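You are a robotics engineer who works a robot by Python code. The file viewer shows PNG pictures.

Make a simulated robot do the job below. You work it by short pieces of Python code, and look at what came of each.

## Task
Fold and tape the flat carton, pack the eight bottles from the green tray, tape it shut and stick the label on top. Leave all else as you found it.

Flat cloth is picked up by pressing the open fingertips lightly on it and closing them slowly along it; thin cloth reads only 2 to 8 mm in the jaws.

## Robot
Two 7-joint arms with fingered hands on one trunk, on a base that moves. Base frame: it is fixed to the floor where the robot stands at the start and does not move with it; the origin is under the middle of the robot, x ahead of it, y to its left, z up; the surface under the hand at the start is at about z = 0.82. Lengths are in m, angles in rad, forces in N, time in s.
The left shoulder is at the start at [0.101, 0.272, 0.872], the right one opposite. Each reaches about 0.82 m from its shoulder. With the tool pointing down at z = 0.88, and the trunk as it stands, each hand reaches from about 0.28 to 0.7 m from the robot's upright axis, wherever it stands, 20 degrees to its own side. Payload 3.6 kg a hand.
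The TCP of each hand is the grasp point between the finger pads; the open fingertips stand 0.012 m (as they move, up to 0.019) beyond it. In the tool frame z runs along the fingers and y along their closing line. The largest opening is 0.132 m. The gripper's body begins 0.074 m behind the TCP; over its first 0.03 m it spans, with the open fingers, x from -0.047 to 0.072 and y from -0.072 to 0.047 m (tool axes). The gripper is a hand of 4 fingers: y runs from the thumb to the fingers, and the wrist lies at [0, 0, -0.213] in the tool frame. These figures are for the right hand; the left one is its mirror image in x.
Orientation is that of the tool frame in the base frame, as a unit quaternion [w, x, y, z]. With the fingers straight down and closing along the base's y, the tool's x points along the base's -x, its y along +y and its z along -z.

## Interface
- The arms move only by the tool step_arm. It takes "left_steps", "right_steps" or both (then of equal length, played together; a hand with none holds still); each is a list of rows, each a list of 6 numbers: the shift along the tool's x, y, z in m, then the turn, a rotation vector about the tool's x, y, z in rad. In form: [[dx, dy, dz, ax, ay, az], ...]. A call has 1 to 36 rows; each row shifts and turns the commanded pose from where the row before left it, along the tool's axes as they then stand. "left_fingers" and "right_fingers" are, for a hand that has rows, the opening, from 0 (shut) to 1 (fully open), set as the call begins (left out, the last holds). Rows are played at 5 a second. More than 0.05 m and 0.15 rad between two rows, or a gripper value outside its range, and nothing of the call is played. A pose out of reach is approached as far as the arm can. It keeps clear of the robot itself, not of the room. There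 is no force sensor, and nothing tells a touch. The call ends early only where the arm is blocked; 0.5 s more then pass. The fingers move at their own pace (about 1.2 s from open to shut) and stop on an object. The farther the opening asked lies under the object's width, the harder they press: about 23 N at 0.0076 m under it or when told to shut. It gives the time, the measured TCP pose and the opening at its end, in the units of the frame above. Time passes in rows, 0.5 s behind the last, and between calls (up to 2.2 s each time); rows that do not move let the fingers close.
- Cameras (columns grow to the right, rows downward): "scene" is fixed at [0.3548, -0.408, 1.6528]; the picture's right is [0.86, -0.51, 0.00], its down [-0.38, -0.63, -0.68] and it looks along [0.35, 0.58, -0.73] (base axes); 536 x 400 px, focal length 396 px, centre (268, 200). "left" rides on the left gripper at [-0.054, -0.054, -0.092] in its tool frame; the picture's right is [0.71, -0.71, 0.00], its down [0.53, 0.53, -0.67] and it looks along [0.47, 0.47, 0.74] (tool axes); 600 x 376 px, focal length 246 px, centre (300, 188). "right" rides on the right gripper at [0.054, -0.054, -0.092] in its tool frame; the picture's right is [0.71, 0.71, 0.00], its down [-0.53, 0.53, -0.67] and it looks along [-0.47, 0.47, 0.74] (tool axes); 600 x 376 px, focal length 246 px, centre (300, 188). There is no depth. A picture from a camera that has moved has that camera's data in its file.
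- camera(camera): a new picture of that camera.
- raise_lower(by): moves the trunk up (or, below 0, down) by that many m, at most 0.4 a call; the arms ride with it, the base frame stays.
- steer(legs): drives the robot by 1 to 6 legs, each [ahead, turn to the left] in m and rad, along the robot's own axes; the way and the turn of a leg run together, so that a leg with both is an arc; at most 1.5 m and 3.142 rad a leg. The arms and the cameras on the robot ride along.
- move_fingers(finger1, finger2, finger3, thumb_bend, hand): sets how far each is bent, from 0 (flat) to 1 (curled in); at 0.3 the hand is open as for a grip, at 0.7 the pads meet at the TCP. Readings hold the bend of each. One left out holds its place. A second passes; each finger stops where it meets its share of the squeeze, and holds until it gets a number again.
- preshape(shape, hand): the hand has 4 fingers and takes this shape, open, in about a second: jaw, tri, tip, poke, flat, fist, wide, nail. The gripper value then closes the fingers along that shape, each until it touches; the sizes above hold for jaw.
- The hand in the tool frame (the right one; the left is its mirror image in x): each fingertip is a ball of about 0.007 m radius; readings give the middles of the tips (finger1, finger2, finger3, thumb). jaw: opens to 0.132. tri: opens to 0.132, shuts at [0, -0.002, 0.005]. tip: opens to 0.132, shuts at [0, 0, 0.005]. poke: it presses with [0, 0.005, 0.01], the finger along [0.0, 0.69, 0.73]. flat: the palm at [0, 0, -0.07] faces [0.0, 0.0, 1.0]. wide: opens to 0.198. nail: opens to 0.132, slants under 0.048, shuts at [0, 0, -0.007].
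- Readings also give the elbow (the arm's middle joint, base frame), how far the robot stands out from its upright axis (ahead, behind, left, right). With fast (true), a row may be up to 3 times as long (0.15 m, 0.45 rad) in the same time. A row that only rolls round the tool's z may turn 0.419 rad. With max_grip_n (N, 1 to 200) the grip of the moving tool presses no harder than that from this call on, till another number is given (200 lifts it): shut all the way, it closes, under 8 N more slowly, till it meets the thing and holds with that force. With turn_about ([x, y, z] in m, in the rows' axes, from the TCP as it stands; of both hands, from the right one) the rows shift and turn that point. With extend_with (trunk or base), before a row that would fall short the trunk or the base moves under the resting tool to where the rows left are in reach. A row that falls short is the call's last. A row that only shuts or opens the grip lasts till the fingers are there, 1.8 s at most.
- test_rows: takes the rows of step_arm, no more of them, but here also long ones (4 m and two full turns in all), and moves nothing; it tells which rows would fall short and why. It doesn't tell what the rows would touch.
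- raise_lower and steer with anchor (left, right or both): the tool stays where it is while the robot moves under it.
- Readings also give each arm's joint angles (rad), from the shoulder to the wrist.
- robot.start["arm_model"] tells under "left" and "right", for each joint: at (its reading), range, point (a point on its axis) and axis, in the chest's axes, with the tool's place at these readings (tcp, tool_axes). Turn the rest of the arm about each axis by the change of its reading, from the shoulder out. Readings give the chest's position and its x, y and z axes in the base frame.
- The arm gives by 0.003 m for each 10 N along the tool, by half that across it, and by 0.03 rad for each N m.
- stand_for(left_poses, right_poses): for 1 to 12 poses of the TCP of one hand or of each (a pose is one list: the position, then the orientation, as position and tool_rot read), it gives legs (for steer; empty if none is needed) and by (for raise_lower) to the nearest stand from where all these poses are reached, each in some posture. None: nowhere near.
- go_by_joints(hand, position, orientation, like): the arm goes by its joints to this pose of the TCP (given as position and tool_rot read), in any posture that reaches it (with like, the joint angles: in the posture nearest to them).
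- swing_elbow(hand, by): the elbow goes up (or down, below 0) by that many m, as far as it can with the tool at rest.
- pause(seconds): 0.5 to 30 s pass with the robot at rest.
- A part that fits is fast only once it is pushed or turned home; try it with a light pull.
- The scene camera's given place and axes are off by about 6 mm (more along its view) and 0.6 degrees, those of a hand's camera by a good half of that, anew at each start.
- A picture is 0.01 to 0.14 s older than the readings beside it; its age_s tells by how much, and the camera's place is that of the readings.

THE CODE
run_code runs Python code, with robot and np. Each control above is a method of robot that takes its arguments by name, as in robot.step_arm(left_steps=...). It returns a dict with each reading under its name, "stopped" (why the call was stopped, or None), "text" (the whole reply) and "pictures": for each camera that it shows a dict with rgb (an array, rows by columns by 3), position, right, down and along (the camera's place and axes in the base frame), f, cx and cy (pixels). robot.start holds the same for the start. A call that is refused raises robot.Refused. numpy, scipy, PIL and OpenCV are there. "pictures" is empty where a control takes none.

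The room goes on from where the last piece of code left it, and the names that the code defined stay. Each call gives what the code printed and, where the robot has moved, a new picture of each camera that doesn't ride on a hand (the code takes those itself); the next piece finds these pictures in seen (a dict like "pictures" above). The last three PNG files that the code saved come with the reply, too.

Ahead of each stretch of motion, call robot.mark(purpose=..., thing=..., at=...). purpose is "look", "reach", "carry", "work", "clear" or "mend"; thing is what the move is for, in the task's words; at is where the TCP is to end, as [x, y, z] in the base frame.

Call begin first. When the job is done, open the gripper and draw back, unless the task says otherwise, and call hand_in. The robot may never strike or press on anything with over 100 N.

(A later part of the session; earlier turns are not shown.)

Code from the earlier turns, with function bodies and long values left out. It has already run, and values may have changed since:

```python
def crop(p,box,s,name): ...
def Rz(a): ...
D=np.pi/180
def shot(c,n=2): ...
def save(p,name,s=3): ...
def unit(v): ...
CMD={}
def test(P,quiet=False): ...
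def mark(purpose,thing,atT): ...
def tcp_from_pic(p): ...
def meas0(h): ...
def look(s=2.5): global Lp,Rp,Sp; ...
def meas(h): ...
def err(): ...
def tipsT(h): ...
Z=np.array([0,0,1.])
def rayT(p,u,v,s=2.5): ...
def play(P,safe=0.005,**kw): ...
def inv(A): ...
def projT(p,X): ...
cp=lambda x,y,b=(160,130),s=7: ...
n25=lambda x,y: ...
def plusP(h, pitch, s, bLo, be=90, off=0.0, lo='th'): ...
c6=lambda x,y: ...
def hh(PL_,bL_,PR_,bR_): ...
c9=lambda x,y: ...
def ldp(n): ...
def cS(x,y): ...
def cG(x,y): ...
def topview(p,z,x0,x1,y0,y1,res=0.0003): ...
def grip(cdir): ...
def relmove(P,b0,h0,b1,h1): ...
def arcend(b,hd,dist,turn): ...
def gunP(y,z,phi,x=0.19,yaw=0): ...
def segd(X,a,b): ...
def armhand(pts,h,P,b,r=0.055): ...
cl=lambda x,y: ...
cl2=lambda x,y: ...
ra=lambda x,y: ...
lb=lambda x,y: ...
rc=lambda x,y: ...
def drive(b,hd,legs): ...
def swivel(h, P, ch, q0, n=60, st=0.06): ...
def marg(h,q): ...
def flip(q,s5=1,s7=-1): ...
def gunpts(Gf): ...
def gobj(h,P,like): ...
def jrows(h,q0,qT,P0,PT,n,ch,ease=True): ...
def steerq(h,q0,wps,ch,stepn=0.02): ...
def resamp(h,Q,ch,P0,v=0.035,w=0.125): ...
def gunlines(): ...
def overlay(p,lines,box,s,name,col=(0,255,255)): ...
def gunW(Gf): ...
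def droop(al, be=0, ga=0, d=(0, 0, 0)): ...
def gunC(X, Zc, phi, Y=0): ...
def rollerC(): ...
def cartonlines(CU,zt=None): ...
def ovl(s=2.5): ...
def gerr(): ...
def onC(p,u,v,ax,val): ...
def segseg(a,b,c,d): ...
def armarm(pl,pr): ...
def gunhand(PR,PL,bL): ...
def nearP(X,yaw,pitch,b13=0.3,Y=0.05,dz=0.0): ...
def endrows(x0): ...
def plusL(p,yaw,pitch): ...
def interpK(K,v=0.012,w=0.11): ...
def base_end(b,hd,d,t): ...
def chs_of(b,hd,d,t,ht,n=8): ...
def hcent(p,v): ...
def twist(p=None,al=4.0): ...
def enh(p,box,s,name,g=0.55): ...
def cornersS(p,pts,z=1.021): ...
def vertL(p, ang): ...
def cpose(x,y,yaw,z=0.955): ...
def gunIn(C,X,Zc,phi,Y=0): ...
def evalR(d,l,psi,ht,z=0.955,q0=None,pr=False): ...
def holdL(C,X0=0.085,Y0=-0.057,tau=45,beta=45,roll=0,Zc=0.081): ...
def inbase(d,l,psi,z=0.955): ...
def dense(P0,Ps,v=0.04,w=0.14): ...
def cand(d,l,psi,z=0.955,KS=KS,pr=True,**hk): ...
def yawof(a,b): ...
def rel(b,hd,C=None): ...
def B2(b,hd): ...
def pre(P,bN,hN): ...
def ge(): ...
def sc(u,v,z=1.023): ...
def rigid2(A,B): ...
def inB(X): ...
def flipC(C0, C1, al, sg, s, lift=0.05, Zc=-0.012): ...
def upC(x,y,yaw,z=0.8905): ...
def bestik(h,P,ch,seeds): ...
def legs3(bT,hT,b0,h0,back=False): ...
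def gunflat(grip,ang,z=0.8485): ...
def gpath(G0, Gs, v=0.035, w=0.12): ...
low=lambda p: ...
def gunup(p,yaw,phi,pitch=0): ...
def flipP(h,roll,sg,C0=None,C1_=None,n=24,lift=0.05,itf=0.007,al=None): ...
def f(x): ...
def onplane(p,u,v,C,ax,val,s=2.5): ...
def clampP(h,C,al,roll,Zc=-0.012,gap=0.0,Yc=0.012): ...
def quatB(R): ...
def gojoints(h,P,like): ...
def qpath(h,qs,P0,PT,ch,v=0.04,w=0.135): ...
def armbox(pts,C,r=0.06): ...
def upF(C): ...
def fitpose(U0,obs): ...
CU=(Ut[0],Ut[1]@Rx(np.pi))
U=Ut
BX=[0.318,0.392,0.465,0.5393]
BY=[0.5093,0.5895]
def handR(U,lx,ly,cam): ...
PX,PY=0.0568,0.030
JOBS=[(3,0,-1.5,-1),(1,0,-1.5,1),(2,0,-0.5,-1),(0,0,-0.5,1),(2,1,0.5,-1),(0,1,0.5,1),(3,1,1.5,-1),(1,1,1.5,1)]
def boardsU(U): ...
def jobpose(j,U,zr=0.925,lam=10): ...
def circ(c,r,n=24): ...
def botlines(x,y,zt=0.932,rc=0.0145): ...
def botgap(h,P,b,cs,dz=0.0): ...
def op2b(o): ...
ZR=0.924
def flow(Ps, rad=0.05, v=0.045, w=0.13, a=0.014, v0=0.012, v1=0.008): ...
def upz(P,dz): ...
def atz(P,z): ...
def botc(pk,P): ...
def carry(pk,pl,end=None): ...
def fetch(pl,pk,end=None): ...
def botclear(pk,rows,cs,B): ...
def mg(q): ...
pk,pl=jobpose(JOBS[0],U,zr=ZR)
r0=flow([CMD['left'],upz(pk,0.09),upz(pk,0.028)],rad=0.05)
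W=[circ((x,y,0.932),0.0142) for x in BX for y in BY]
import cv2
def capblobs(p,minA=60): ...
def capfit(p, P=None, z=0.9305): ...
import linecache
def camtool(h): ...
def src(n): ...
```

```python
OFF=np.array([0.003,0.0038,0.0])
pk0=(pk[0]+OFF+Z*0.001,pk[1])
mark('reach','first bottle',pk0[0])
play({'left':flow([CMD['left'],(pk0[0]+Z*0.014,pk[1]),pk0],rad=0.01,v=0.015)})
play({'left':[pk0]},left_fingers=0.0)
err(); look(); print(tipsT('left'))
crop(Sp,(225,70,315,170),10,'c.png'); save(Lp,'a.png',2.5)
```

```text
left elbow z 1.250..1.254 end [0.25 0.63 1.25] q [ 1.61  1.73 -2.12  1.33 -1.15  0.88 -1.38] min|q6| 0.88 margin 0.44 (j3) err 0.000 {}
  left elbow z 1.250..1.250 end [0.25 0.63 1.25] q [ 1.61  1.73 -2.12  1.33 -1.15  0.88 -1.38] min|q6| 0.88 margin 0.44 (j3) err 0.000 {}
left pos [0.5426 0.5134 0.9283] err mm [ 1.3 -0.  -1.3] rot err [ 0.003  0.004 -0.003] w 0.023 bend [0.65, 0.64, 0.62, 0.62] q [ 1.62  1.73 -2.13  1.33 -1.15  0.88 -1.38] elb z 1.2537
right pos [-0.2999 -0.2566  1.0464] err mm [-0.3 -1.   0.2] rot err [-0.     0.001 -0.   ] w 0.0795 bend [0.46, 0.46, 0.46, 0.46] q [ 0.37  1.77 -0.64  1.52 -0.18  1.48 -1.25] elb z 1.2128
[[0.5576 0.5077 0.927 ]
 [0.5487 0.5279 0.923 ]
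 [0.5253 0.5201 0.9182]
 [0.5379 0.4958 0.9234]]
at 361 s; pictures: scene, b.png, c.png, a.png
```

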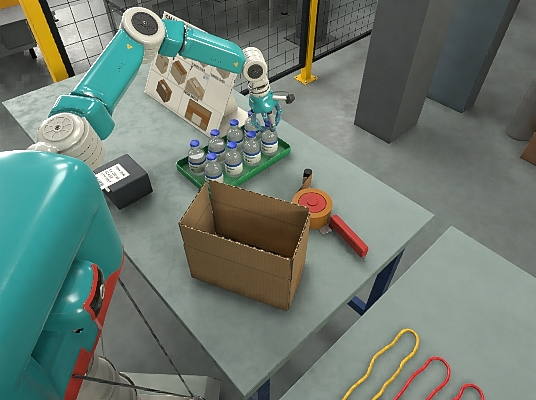

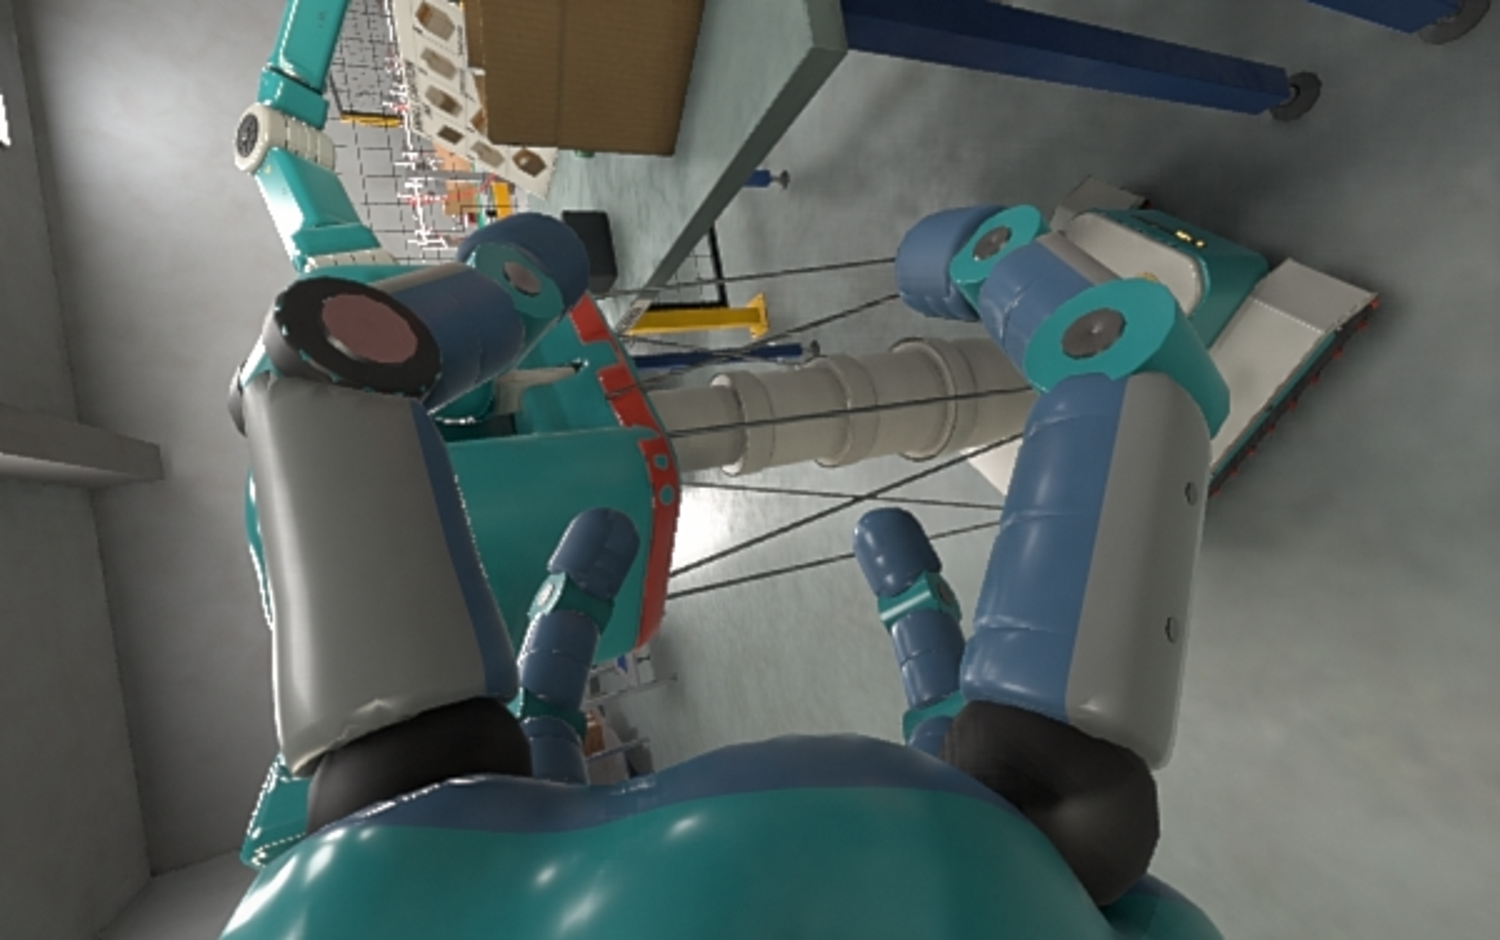

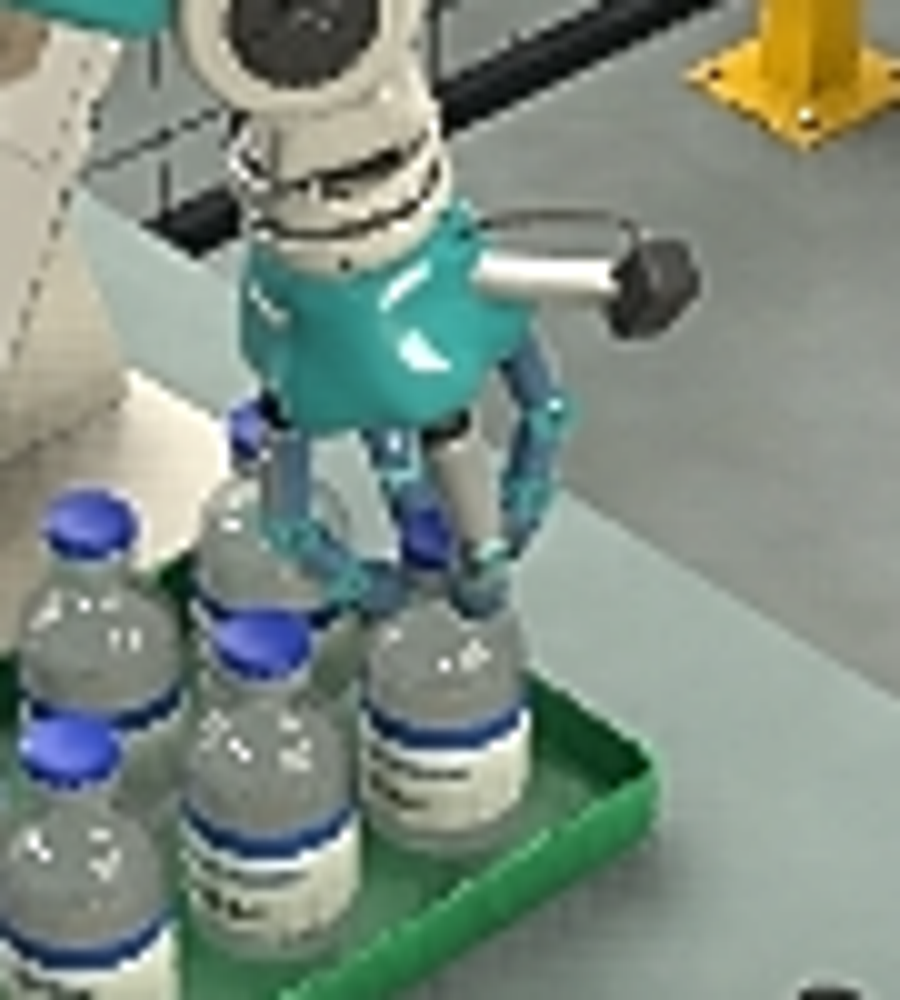

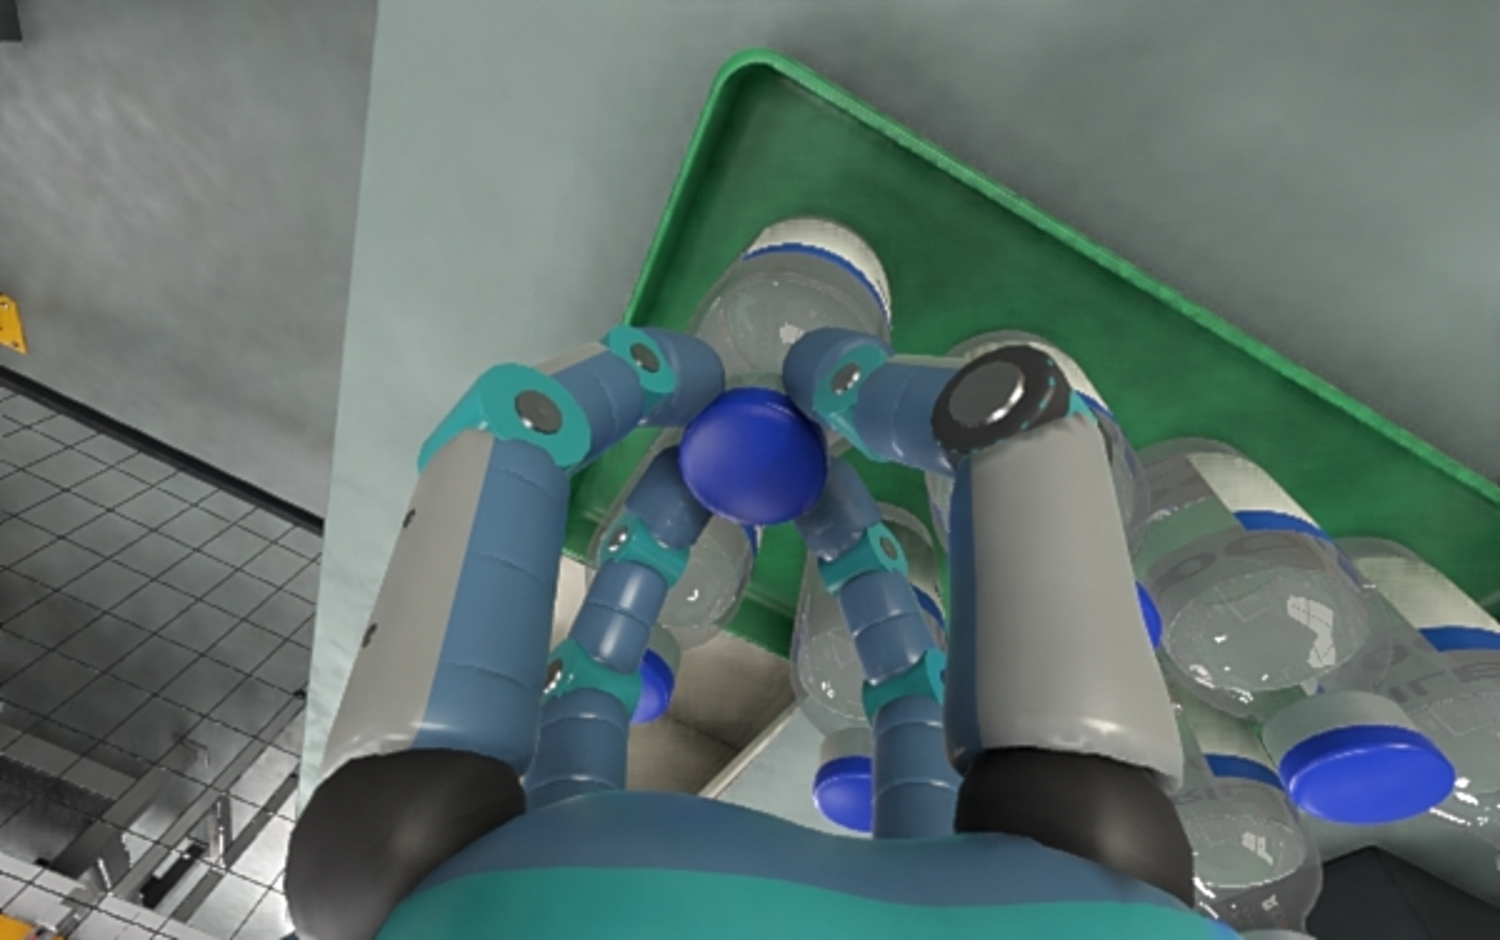

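```python
pl0=(pl[0]+U[1]@np.array([0.003,0.001,0])+Z*0.001,pl[1])
Lgrip=Lp
r1=flow([pk0,upz(pk0,0.20),upz(pl0,0.255),upz(pl0,0.215)],rad=[(0.075,0.09),(0.06,0.04)],v=0.04,a=0.010,v0=0.006)
mark('carry','first bottle',pl0[0])
play({'left':r1})
err(); look()
def botW(P,pk):
    c=pk[0]+0.0047*pk[1][:,2]; sft=P[0]-pk[0]
    return [circ(np.array([c[0],c[1],z])+sft,r) for z,r in ((0.932,0.014),(0.893,0.026),(0.8225,0.026))]
W=botW(CMD['left'],pk0)+[L[i:i+2] for L in cartonlines(CU) for i in range(len(L)-1)]
overlay(Lp,W,(0,0,600,376),2.5,'a.png'); overlay(Rp,W,(0,0,400,250),3.5,'b.png'); overlay(Sp,W,(150,90,400,330),4.5,'c.png')
```

```text
left elbow z 1.253..1.350 end [0.25 0.46 1.34] q [ 2.06  1.17 -1.6   1.82 -1.27  1.54 -0.1 ] min|q6| 0.91 margin 0.39 (j6) err 0.000 {}
left pos [0.2622 0.1545 1.1469] err mm [ 0.1 -0.8 -0.6] rot err [ 0.003  0.003 -0.003] w 0.0215 bend [0.65, 0.65, 0.63, 0.63] q [ 2.18  1.16 -1.76  1.82 -1.21  1.45 -0.13] elb z 1.3632
right pos [-0.2997 -0.2568  1.0464] err mm [-0.1 -1.3  0.1] rot err [-0.     0.001 -0.   ] w 0.0795 bend [0.46, 0.46, 0.46, 0.46] q [ 0.37  1.77 -0.64  1.52 -0.19  1.48 -1.25] elb z 1.2128
at 366 s; pictures: scene, a.png, b.png, c.png
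```

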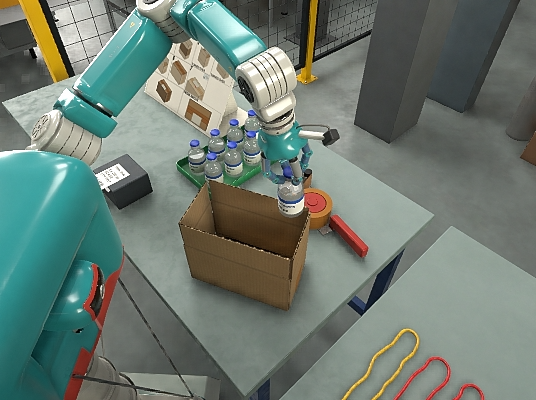

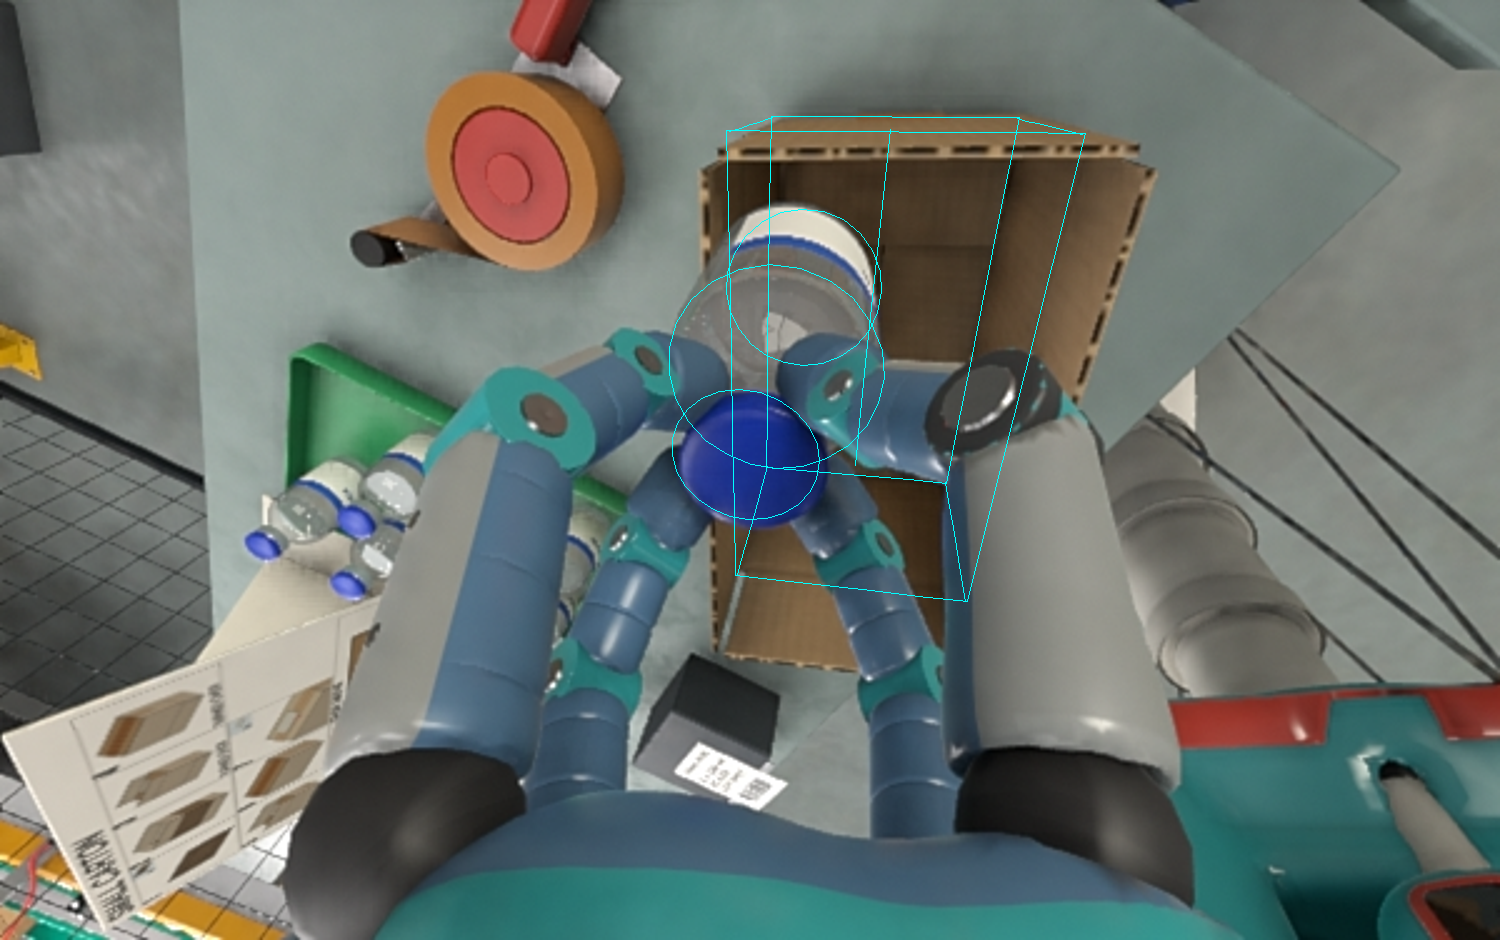

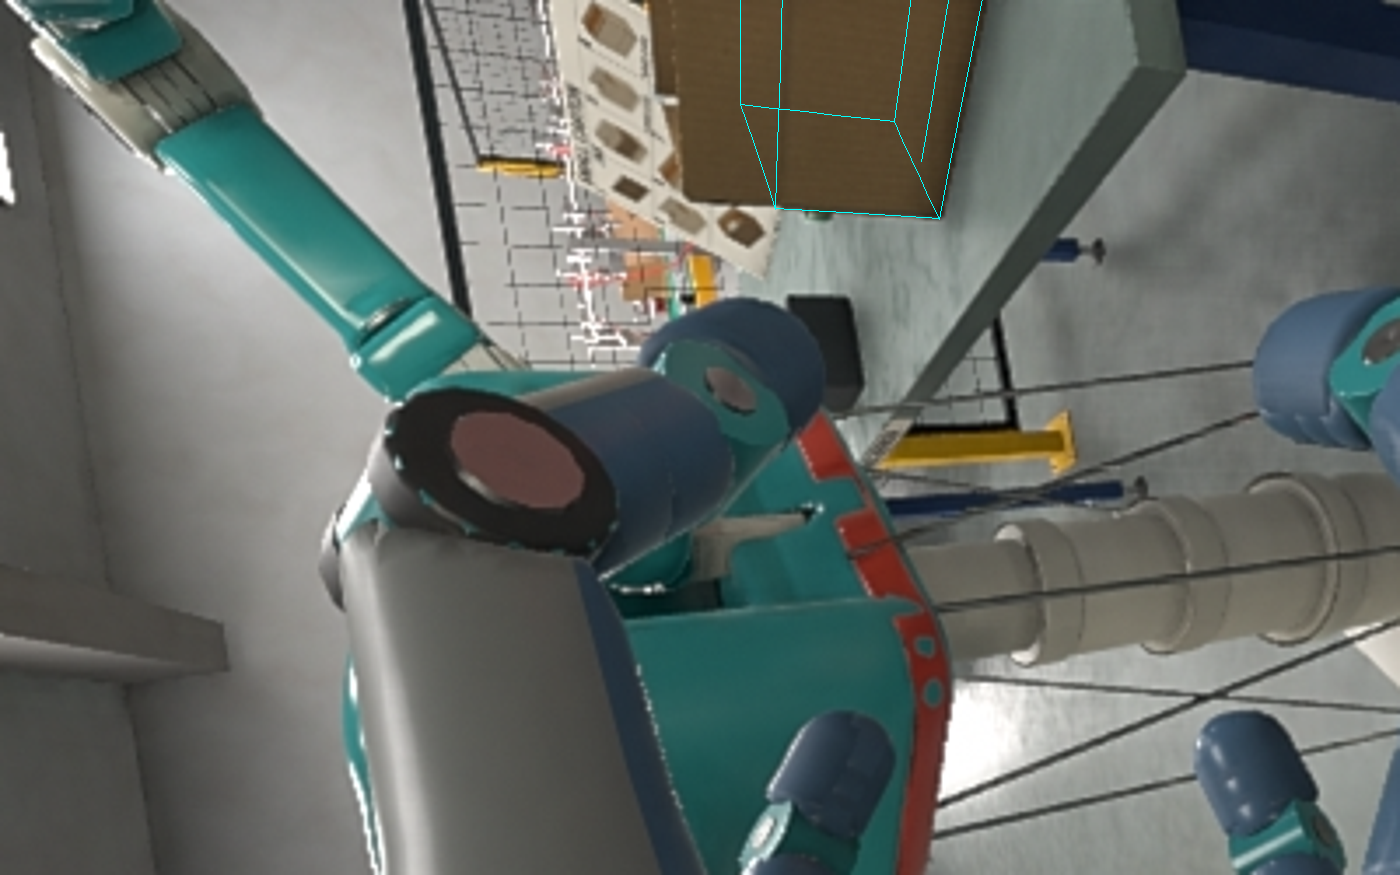

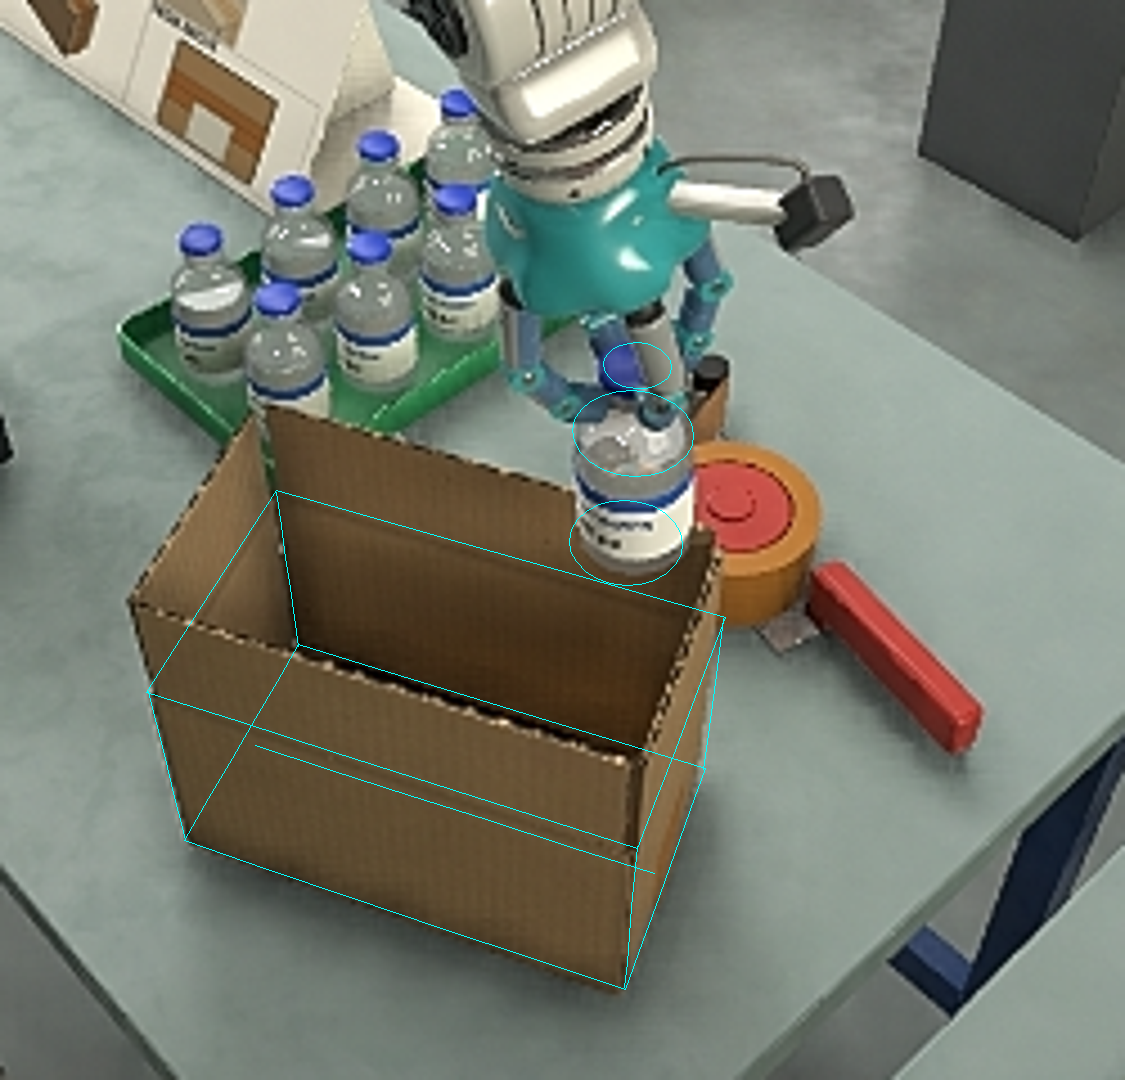

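```python
zl=1.0225-U[0][2]; zs=1.0155-U[0][2]
for nm,uv,z in [('far flap right',(703,170),zl),('far flap left',(717,650),zl),('near flap right',(1152,172),zl),('near mid',(1080,400),zl),('right flap far',(720,153),zs),('right flap near',(1137,150),zs),('left flap far',(728,655),zs),('left flap mid',(850,667),zs)]:
    print(nm,np.round(onplane(Lp,*uv,U,2,z),4))
print('inner flap edge',onplane(Lp,930,248,U,2,0.827-U[0][2]))
crop(Lp,(250,30,480,280),6,'a.png')
print((pl0[0]+0.0047*pl0[1][:,2]-U[0])@U[1])
```

```text
far flap right [-0.1168 -0.0661  0.1338]
far flap left [ 0.1188 -0.0687  0.1338]
near flap right [-0.1185  0.0741  0.1338]
near mid [-0.0421  0.0738  0.1338]
right flap far [-0.1214 -0.0615  0.1268]
right flap near [-0.1238  0.0705  0.1268]
left flap far [ 0.1298 -0.0643  0.1268]
left flap mid [0.1262 0.0032 0.1268]
inner flap edge [-0.0528  0.0323 -0.0617]
[-0.0822 -0.029   0.0393]
at 366 s; pictures: a.png
```

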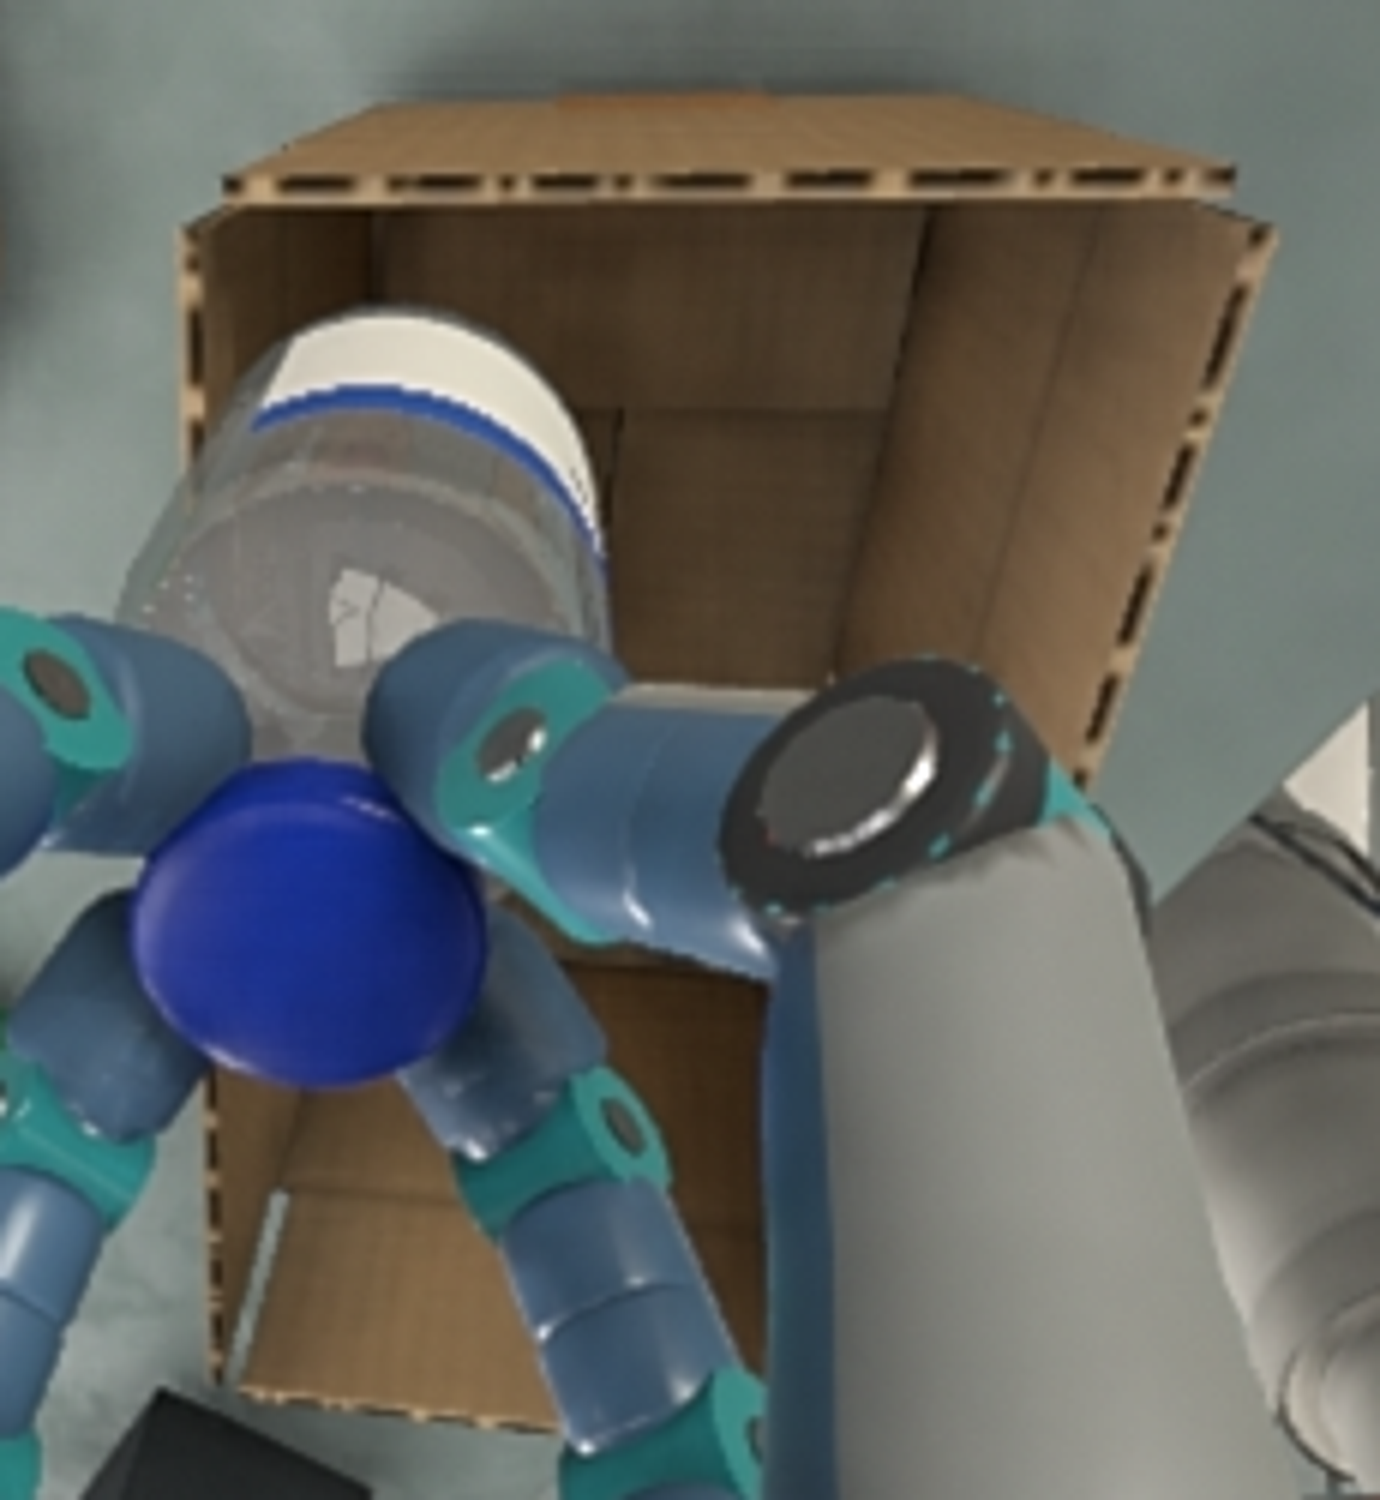

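```python
U2=(U[0]+U[1]@np.array([0.002,0.003,0]),U[1]@Rz(-0.3*D))
def slotpose(j,pk_z,X=None,Y=None,dz=None,R=None):
    _,_,sx,sy=j; R=jobpose(j,U)[0][1] if R is None else R
    X=sx*PX if X is None else X; Y=sy*PY if Y is None else Y
    s=U2[0]+U2[1]@np.array([X-0.025*Y,Y,0])-0.0047*R[:,2]; s[2]=pk_z+((0.0045 if abs(sx)>1 else 0.0015) if dz is None else dz); return (s,R)
pl0=slotpose(JOBS[0],pk0[0][2],Y=-0.0305)
print((pl0[0]+0.0047*pl0[1][:,2]-U[0])@U[1])
r=flow([CMD['left'],upz(pl0,0.19),pl0],rad=0.02,v=0.03,a=0.006,v0=0.008,v1=0.003)
mark('carry','first bottle',pl0[0])
play({'left':r})
err(); La=shot('left')
mark('clear','first bottle',pl0[0]+Z*0.15)
play({'left':[pl0]},left_fingers=0.32)
err(); look(); save(La,'b.png',2.5); crop(Sp,(170,150,340,320),6,'c.png')
```

```text
[-0.0826 -0.0271  0.0408]
  left elbow z 1.275..1.361 end [0.28 0.42 1.27] q [ 1.8   1.04 -1.89  1.98 -1.66  1.1   0.19] min|q6| 1.10 margin 0.53 (j4) err 0.000 {}
left pos [0.2614 0.1555 0.9326] err mm [ 0.9  1.5 -1.4] rot err [ 0.003  0.002 -0.004] w 0.0215 bend [0.66, 0.65, 0.63, 0.63] q [ 1.86  1.03 -1.96  1.98 -1.63  1.05  0.18] elb z 1.2848
right pos [-0.2996 -0.2567  1.0465] err mm [ 0.  -1.2  0.2] rot err [-0.     0.001  0.   ] w 0.0795 bend [0.46, 0.46, 0.46, 0.46] q [ 0.37  1.77 -0.64  1.52 -0.18  1.49 -1.25] elb z 1.2128
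  left elbow z 1.285..1.285 end [0.28 0.41 1.28] q [ 1.85  1.03 -1.95  1.98 -1.63  1.06  0.19] min|q6| 1.06 margin 0.53 (j4) err 0.000 {}
left pos [0.261  0.1557 0.9329] err mm [ 0.5  1.7 -1.2] rot err [ 0.002  0.003 -0.004] w 0.0434 bend [0.56, 0.57, 0.57, 0.57] q [ 1.86  1.03 -1.96  1.98 -1.63  1.05  0.18] elb z 1.2848
right pos [-0.2996 -0.2567  1.0463] err mm [-0.1 -1.2  0. ] rot err [-0.     0.001  0.   ] w 0.0795 bend [0.46, 0.46, 0.46, 0.46] q [ 0.37  1.77 -0.64  1.52 -0.18  1.49 -1.25] elb z 1.2128
at 370 s; pictures: scene, a.png, b.png, c.png
```

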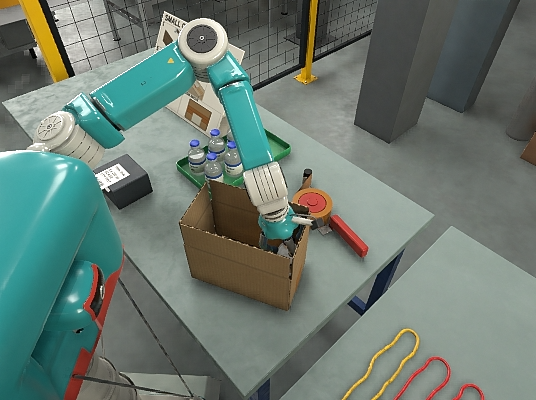

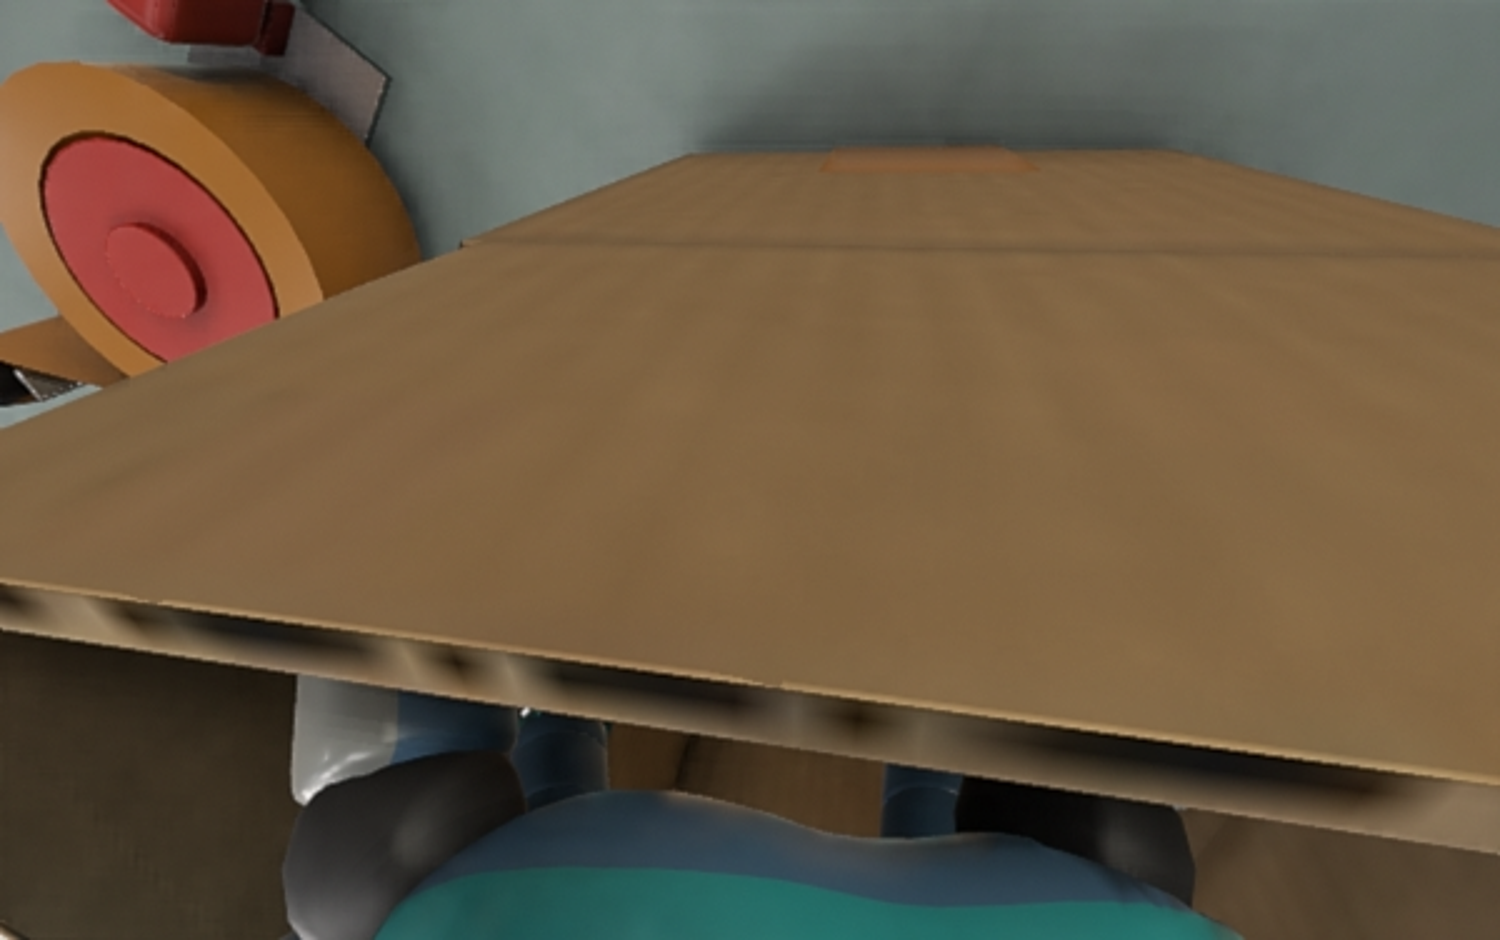

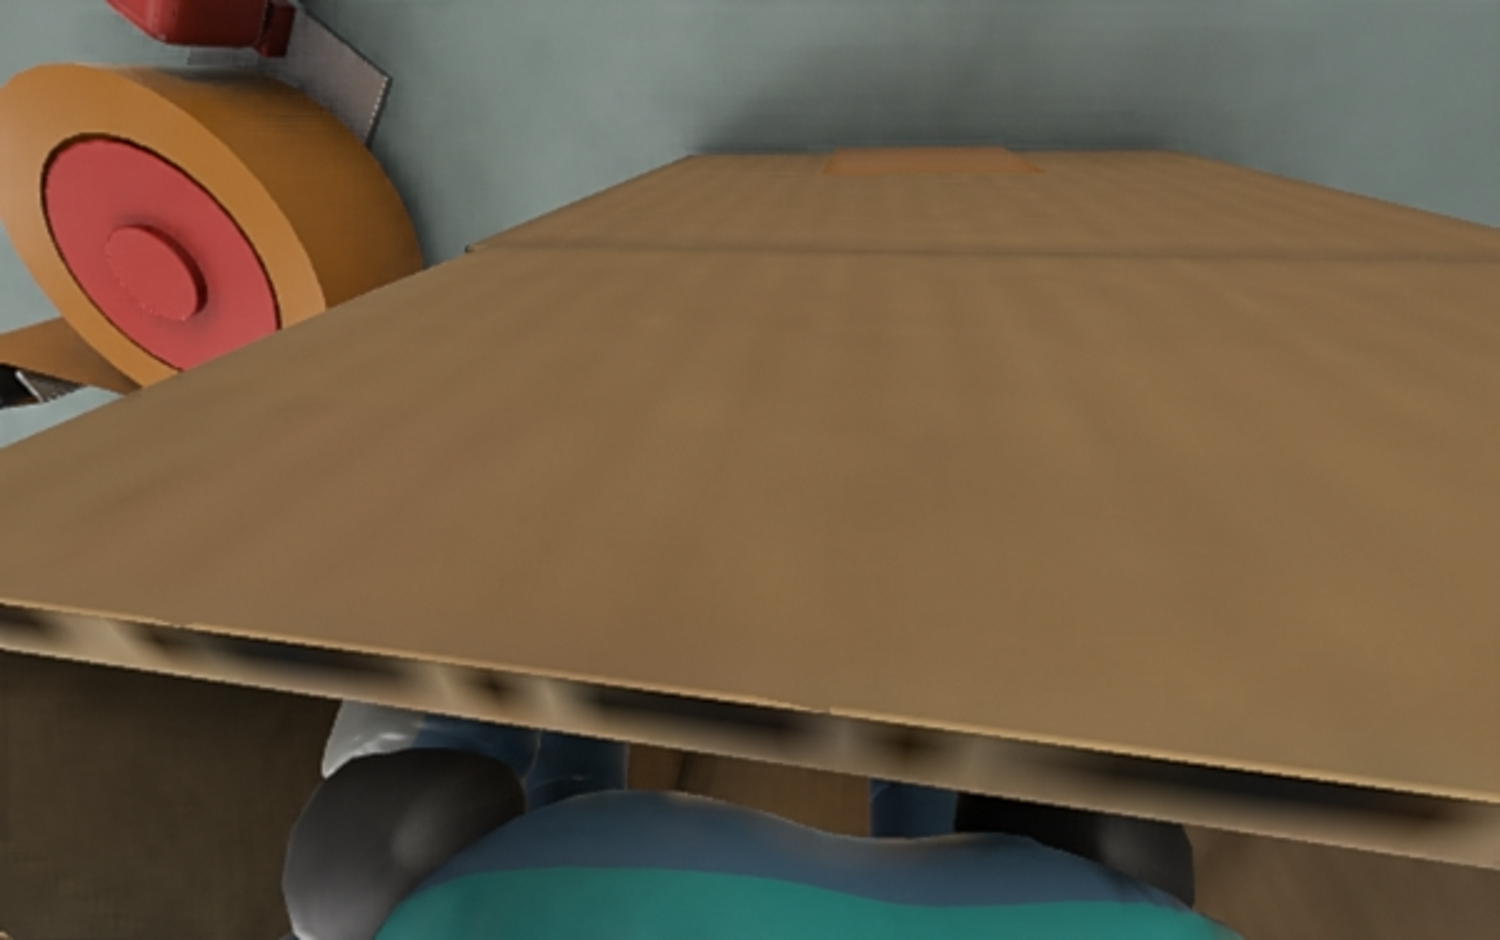

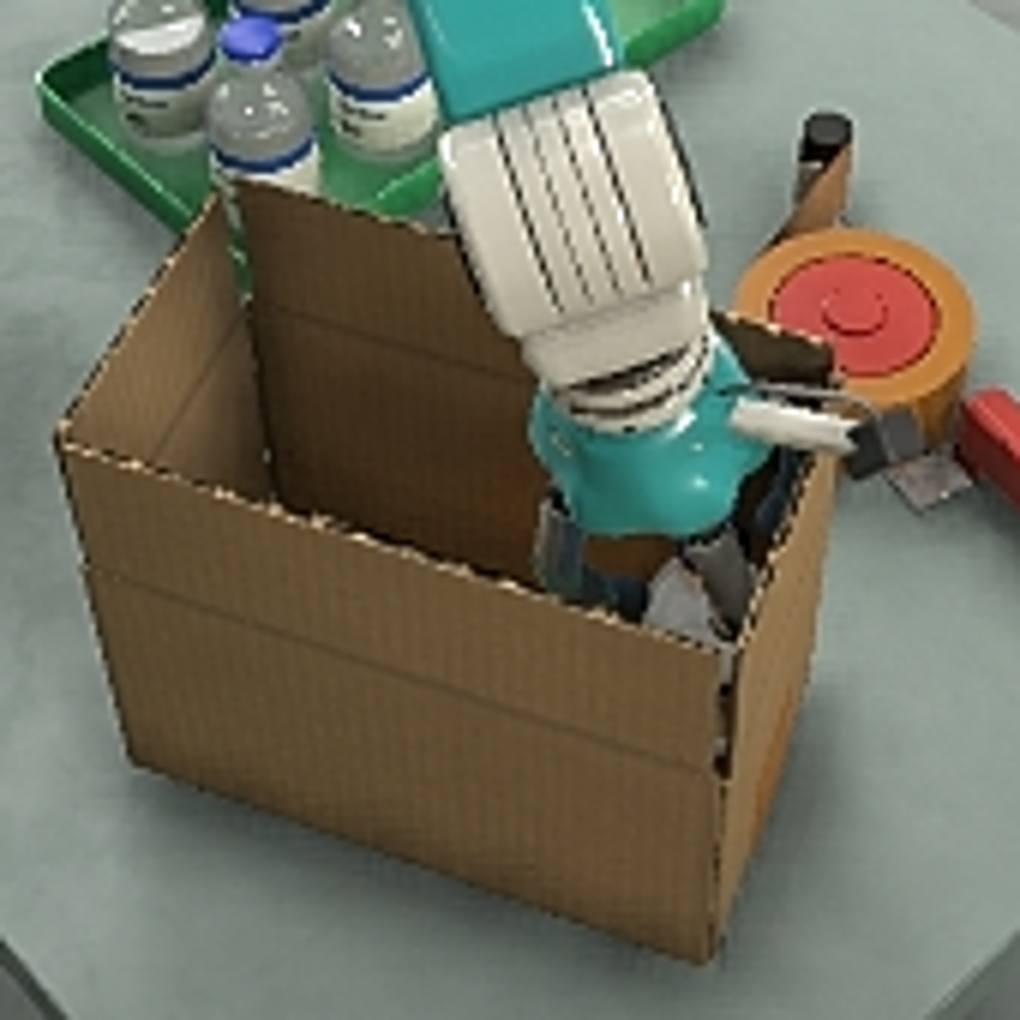

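```python
def capnear(x,y,P=None):
    p=shot('left'); P=CMD['left'] if P is None else P
    c=[(np.linalg.norm(c-[x,y]),c,r,e) for c,r,e in capfit(p,P)]; c.sort(key=lambda t:t[0]); return c[0],p
def tofetch(k,end=0.028):
    global pk
    pk,_=jobpose(JOBS[k],U,zr=ZR+0.001); pk=(pk[0]+OFF,pk[1]); cur=CMD['left']
    r=flow([cur,upz(cur,0.155),upz(pk,0.14),upz(pk,end)],rad=[(0.04,0.05),(0.09,0.08)],v=0.045,a=0.012,v0=0.005)
    n=next(i for i,P in enumerate(r) if P[0][2]>cur[0][2]+0.11)
    mark('reach','bottle %d'%(k+1),pk[0]); play({'left':r})
    c=pk[0]+0.0047*pk[1][:,2]; res,p=capnear(c[0],c[1]); print('cap',res,'model',c); return res,p
res,p=tofetch(1)
look(); err(); crop(Sp,(170,100,340,320),5,'c.png')
```

```text
left elbow z 1.248..1.339 end [0.18 0.71 1.25] q [ 1.74  2.08 -2.06  1.74 -1.1   1.17 -1.29] min|q6| 1.07 margin 0.44 (j4) err 0.000 {}
cap (np.float64(0.0032370898952833595), array([0.3926, 0.5109]), np.float64(0.01394576564267544), np.float64(0.00029890331253916663)) model [0.395  0.5131 0.925 ]
left pos [0.3963 0.5151 0.9564] err mm [ 1.   1.  -1.1] rot err [-0.002  0.002  0.004] w 0.0425 bend [0.57, 0.57, 0.57, 0.57] q [ 1.87  2.09 -2.17  1.73 -1.12  1.19 -1.28] elb z 1.2447
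right pos [-0.2998 -0.2566  1.0464] err mm [-0.2 -1.   0.1] rot err [-0.     0.001  0.   ] w 0.0795 bend [0.46, 0.46, 0.46, 0.46] q [ 0.37  1.77 -0.64  1.52 -0.18  1.49 -1.25] elb z 1.2128
at 374 s; pictures: scene, a.png, b.png, c.png
```

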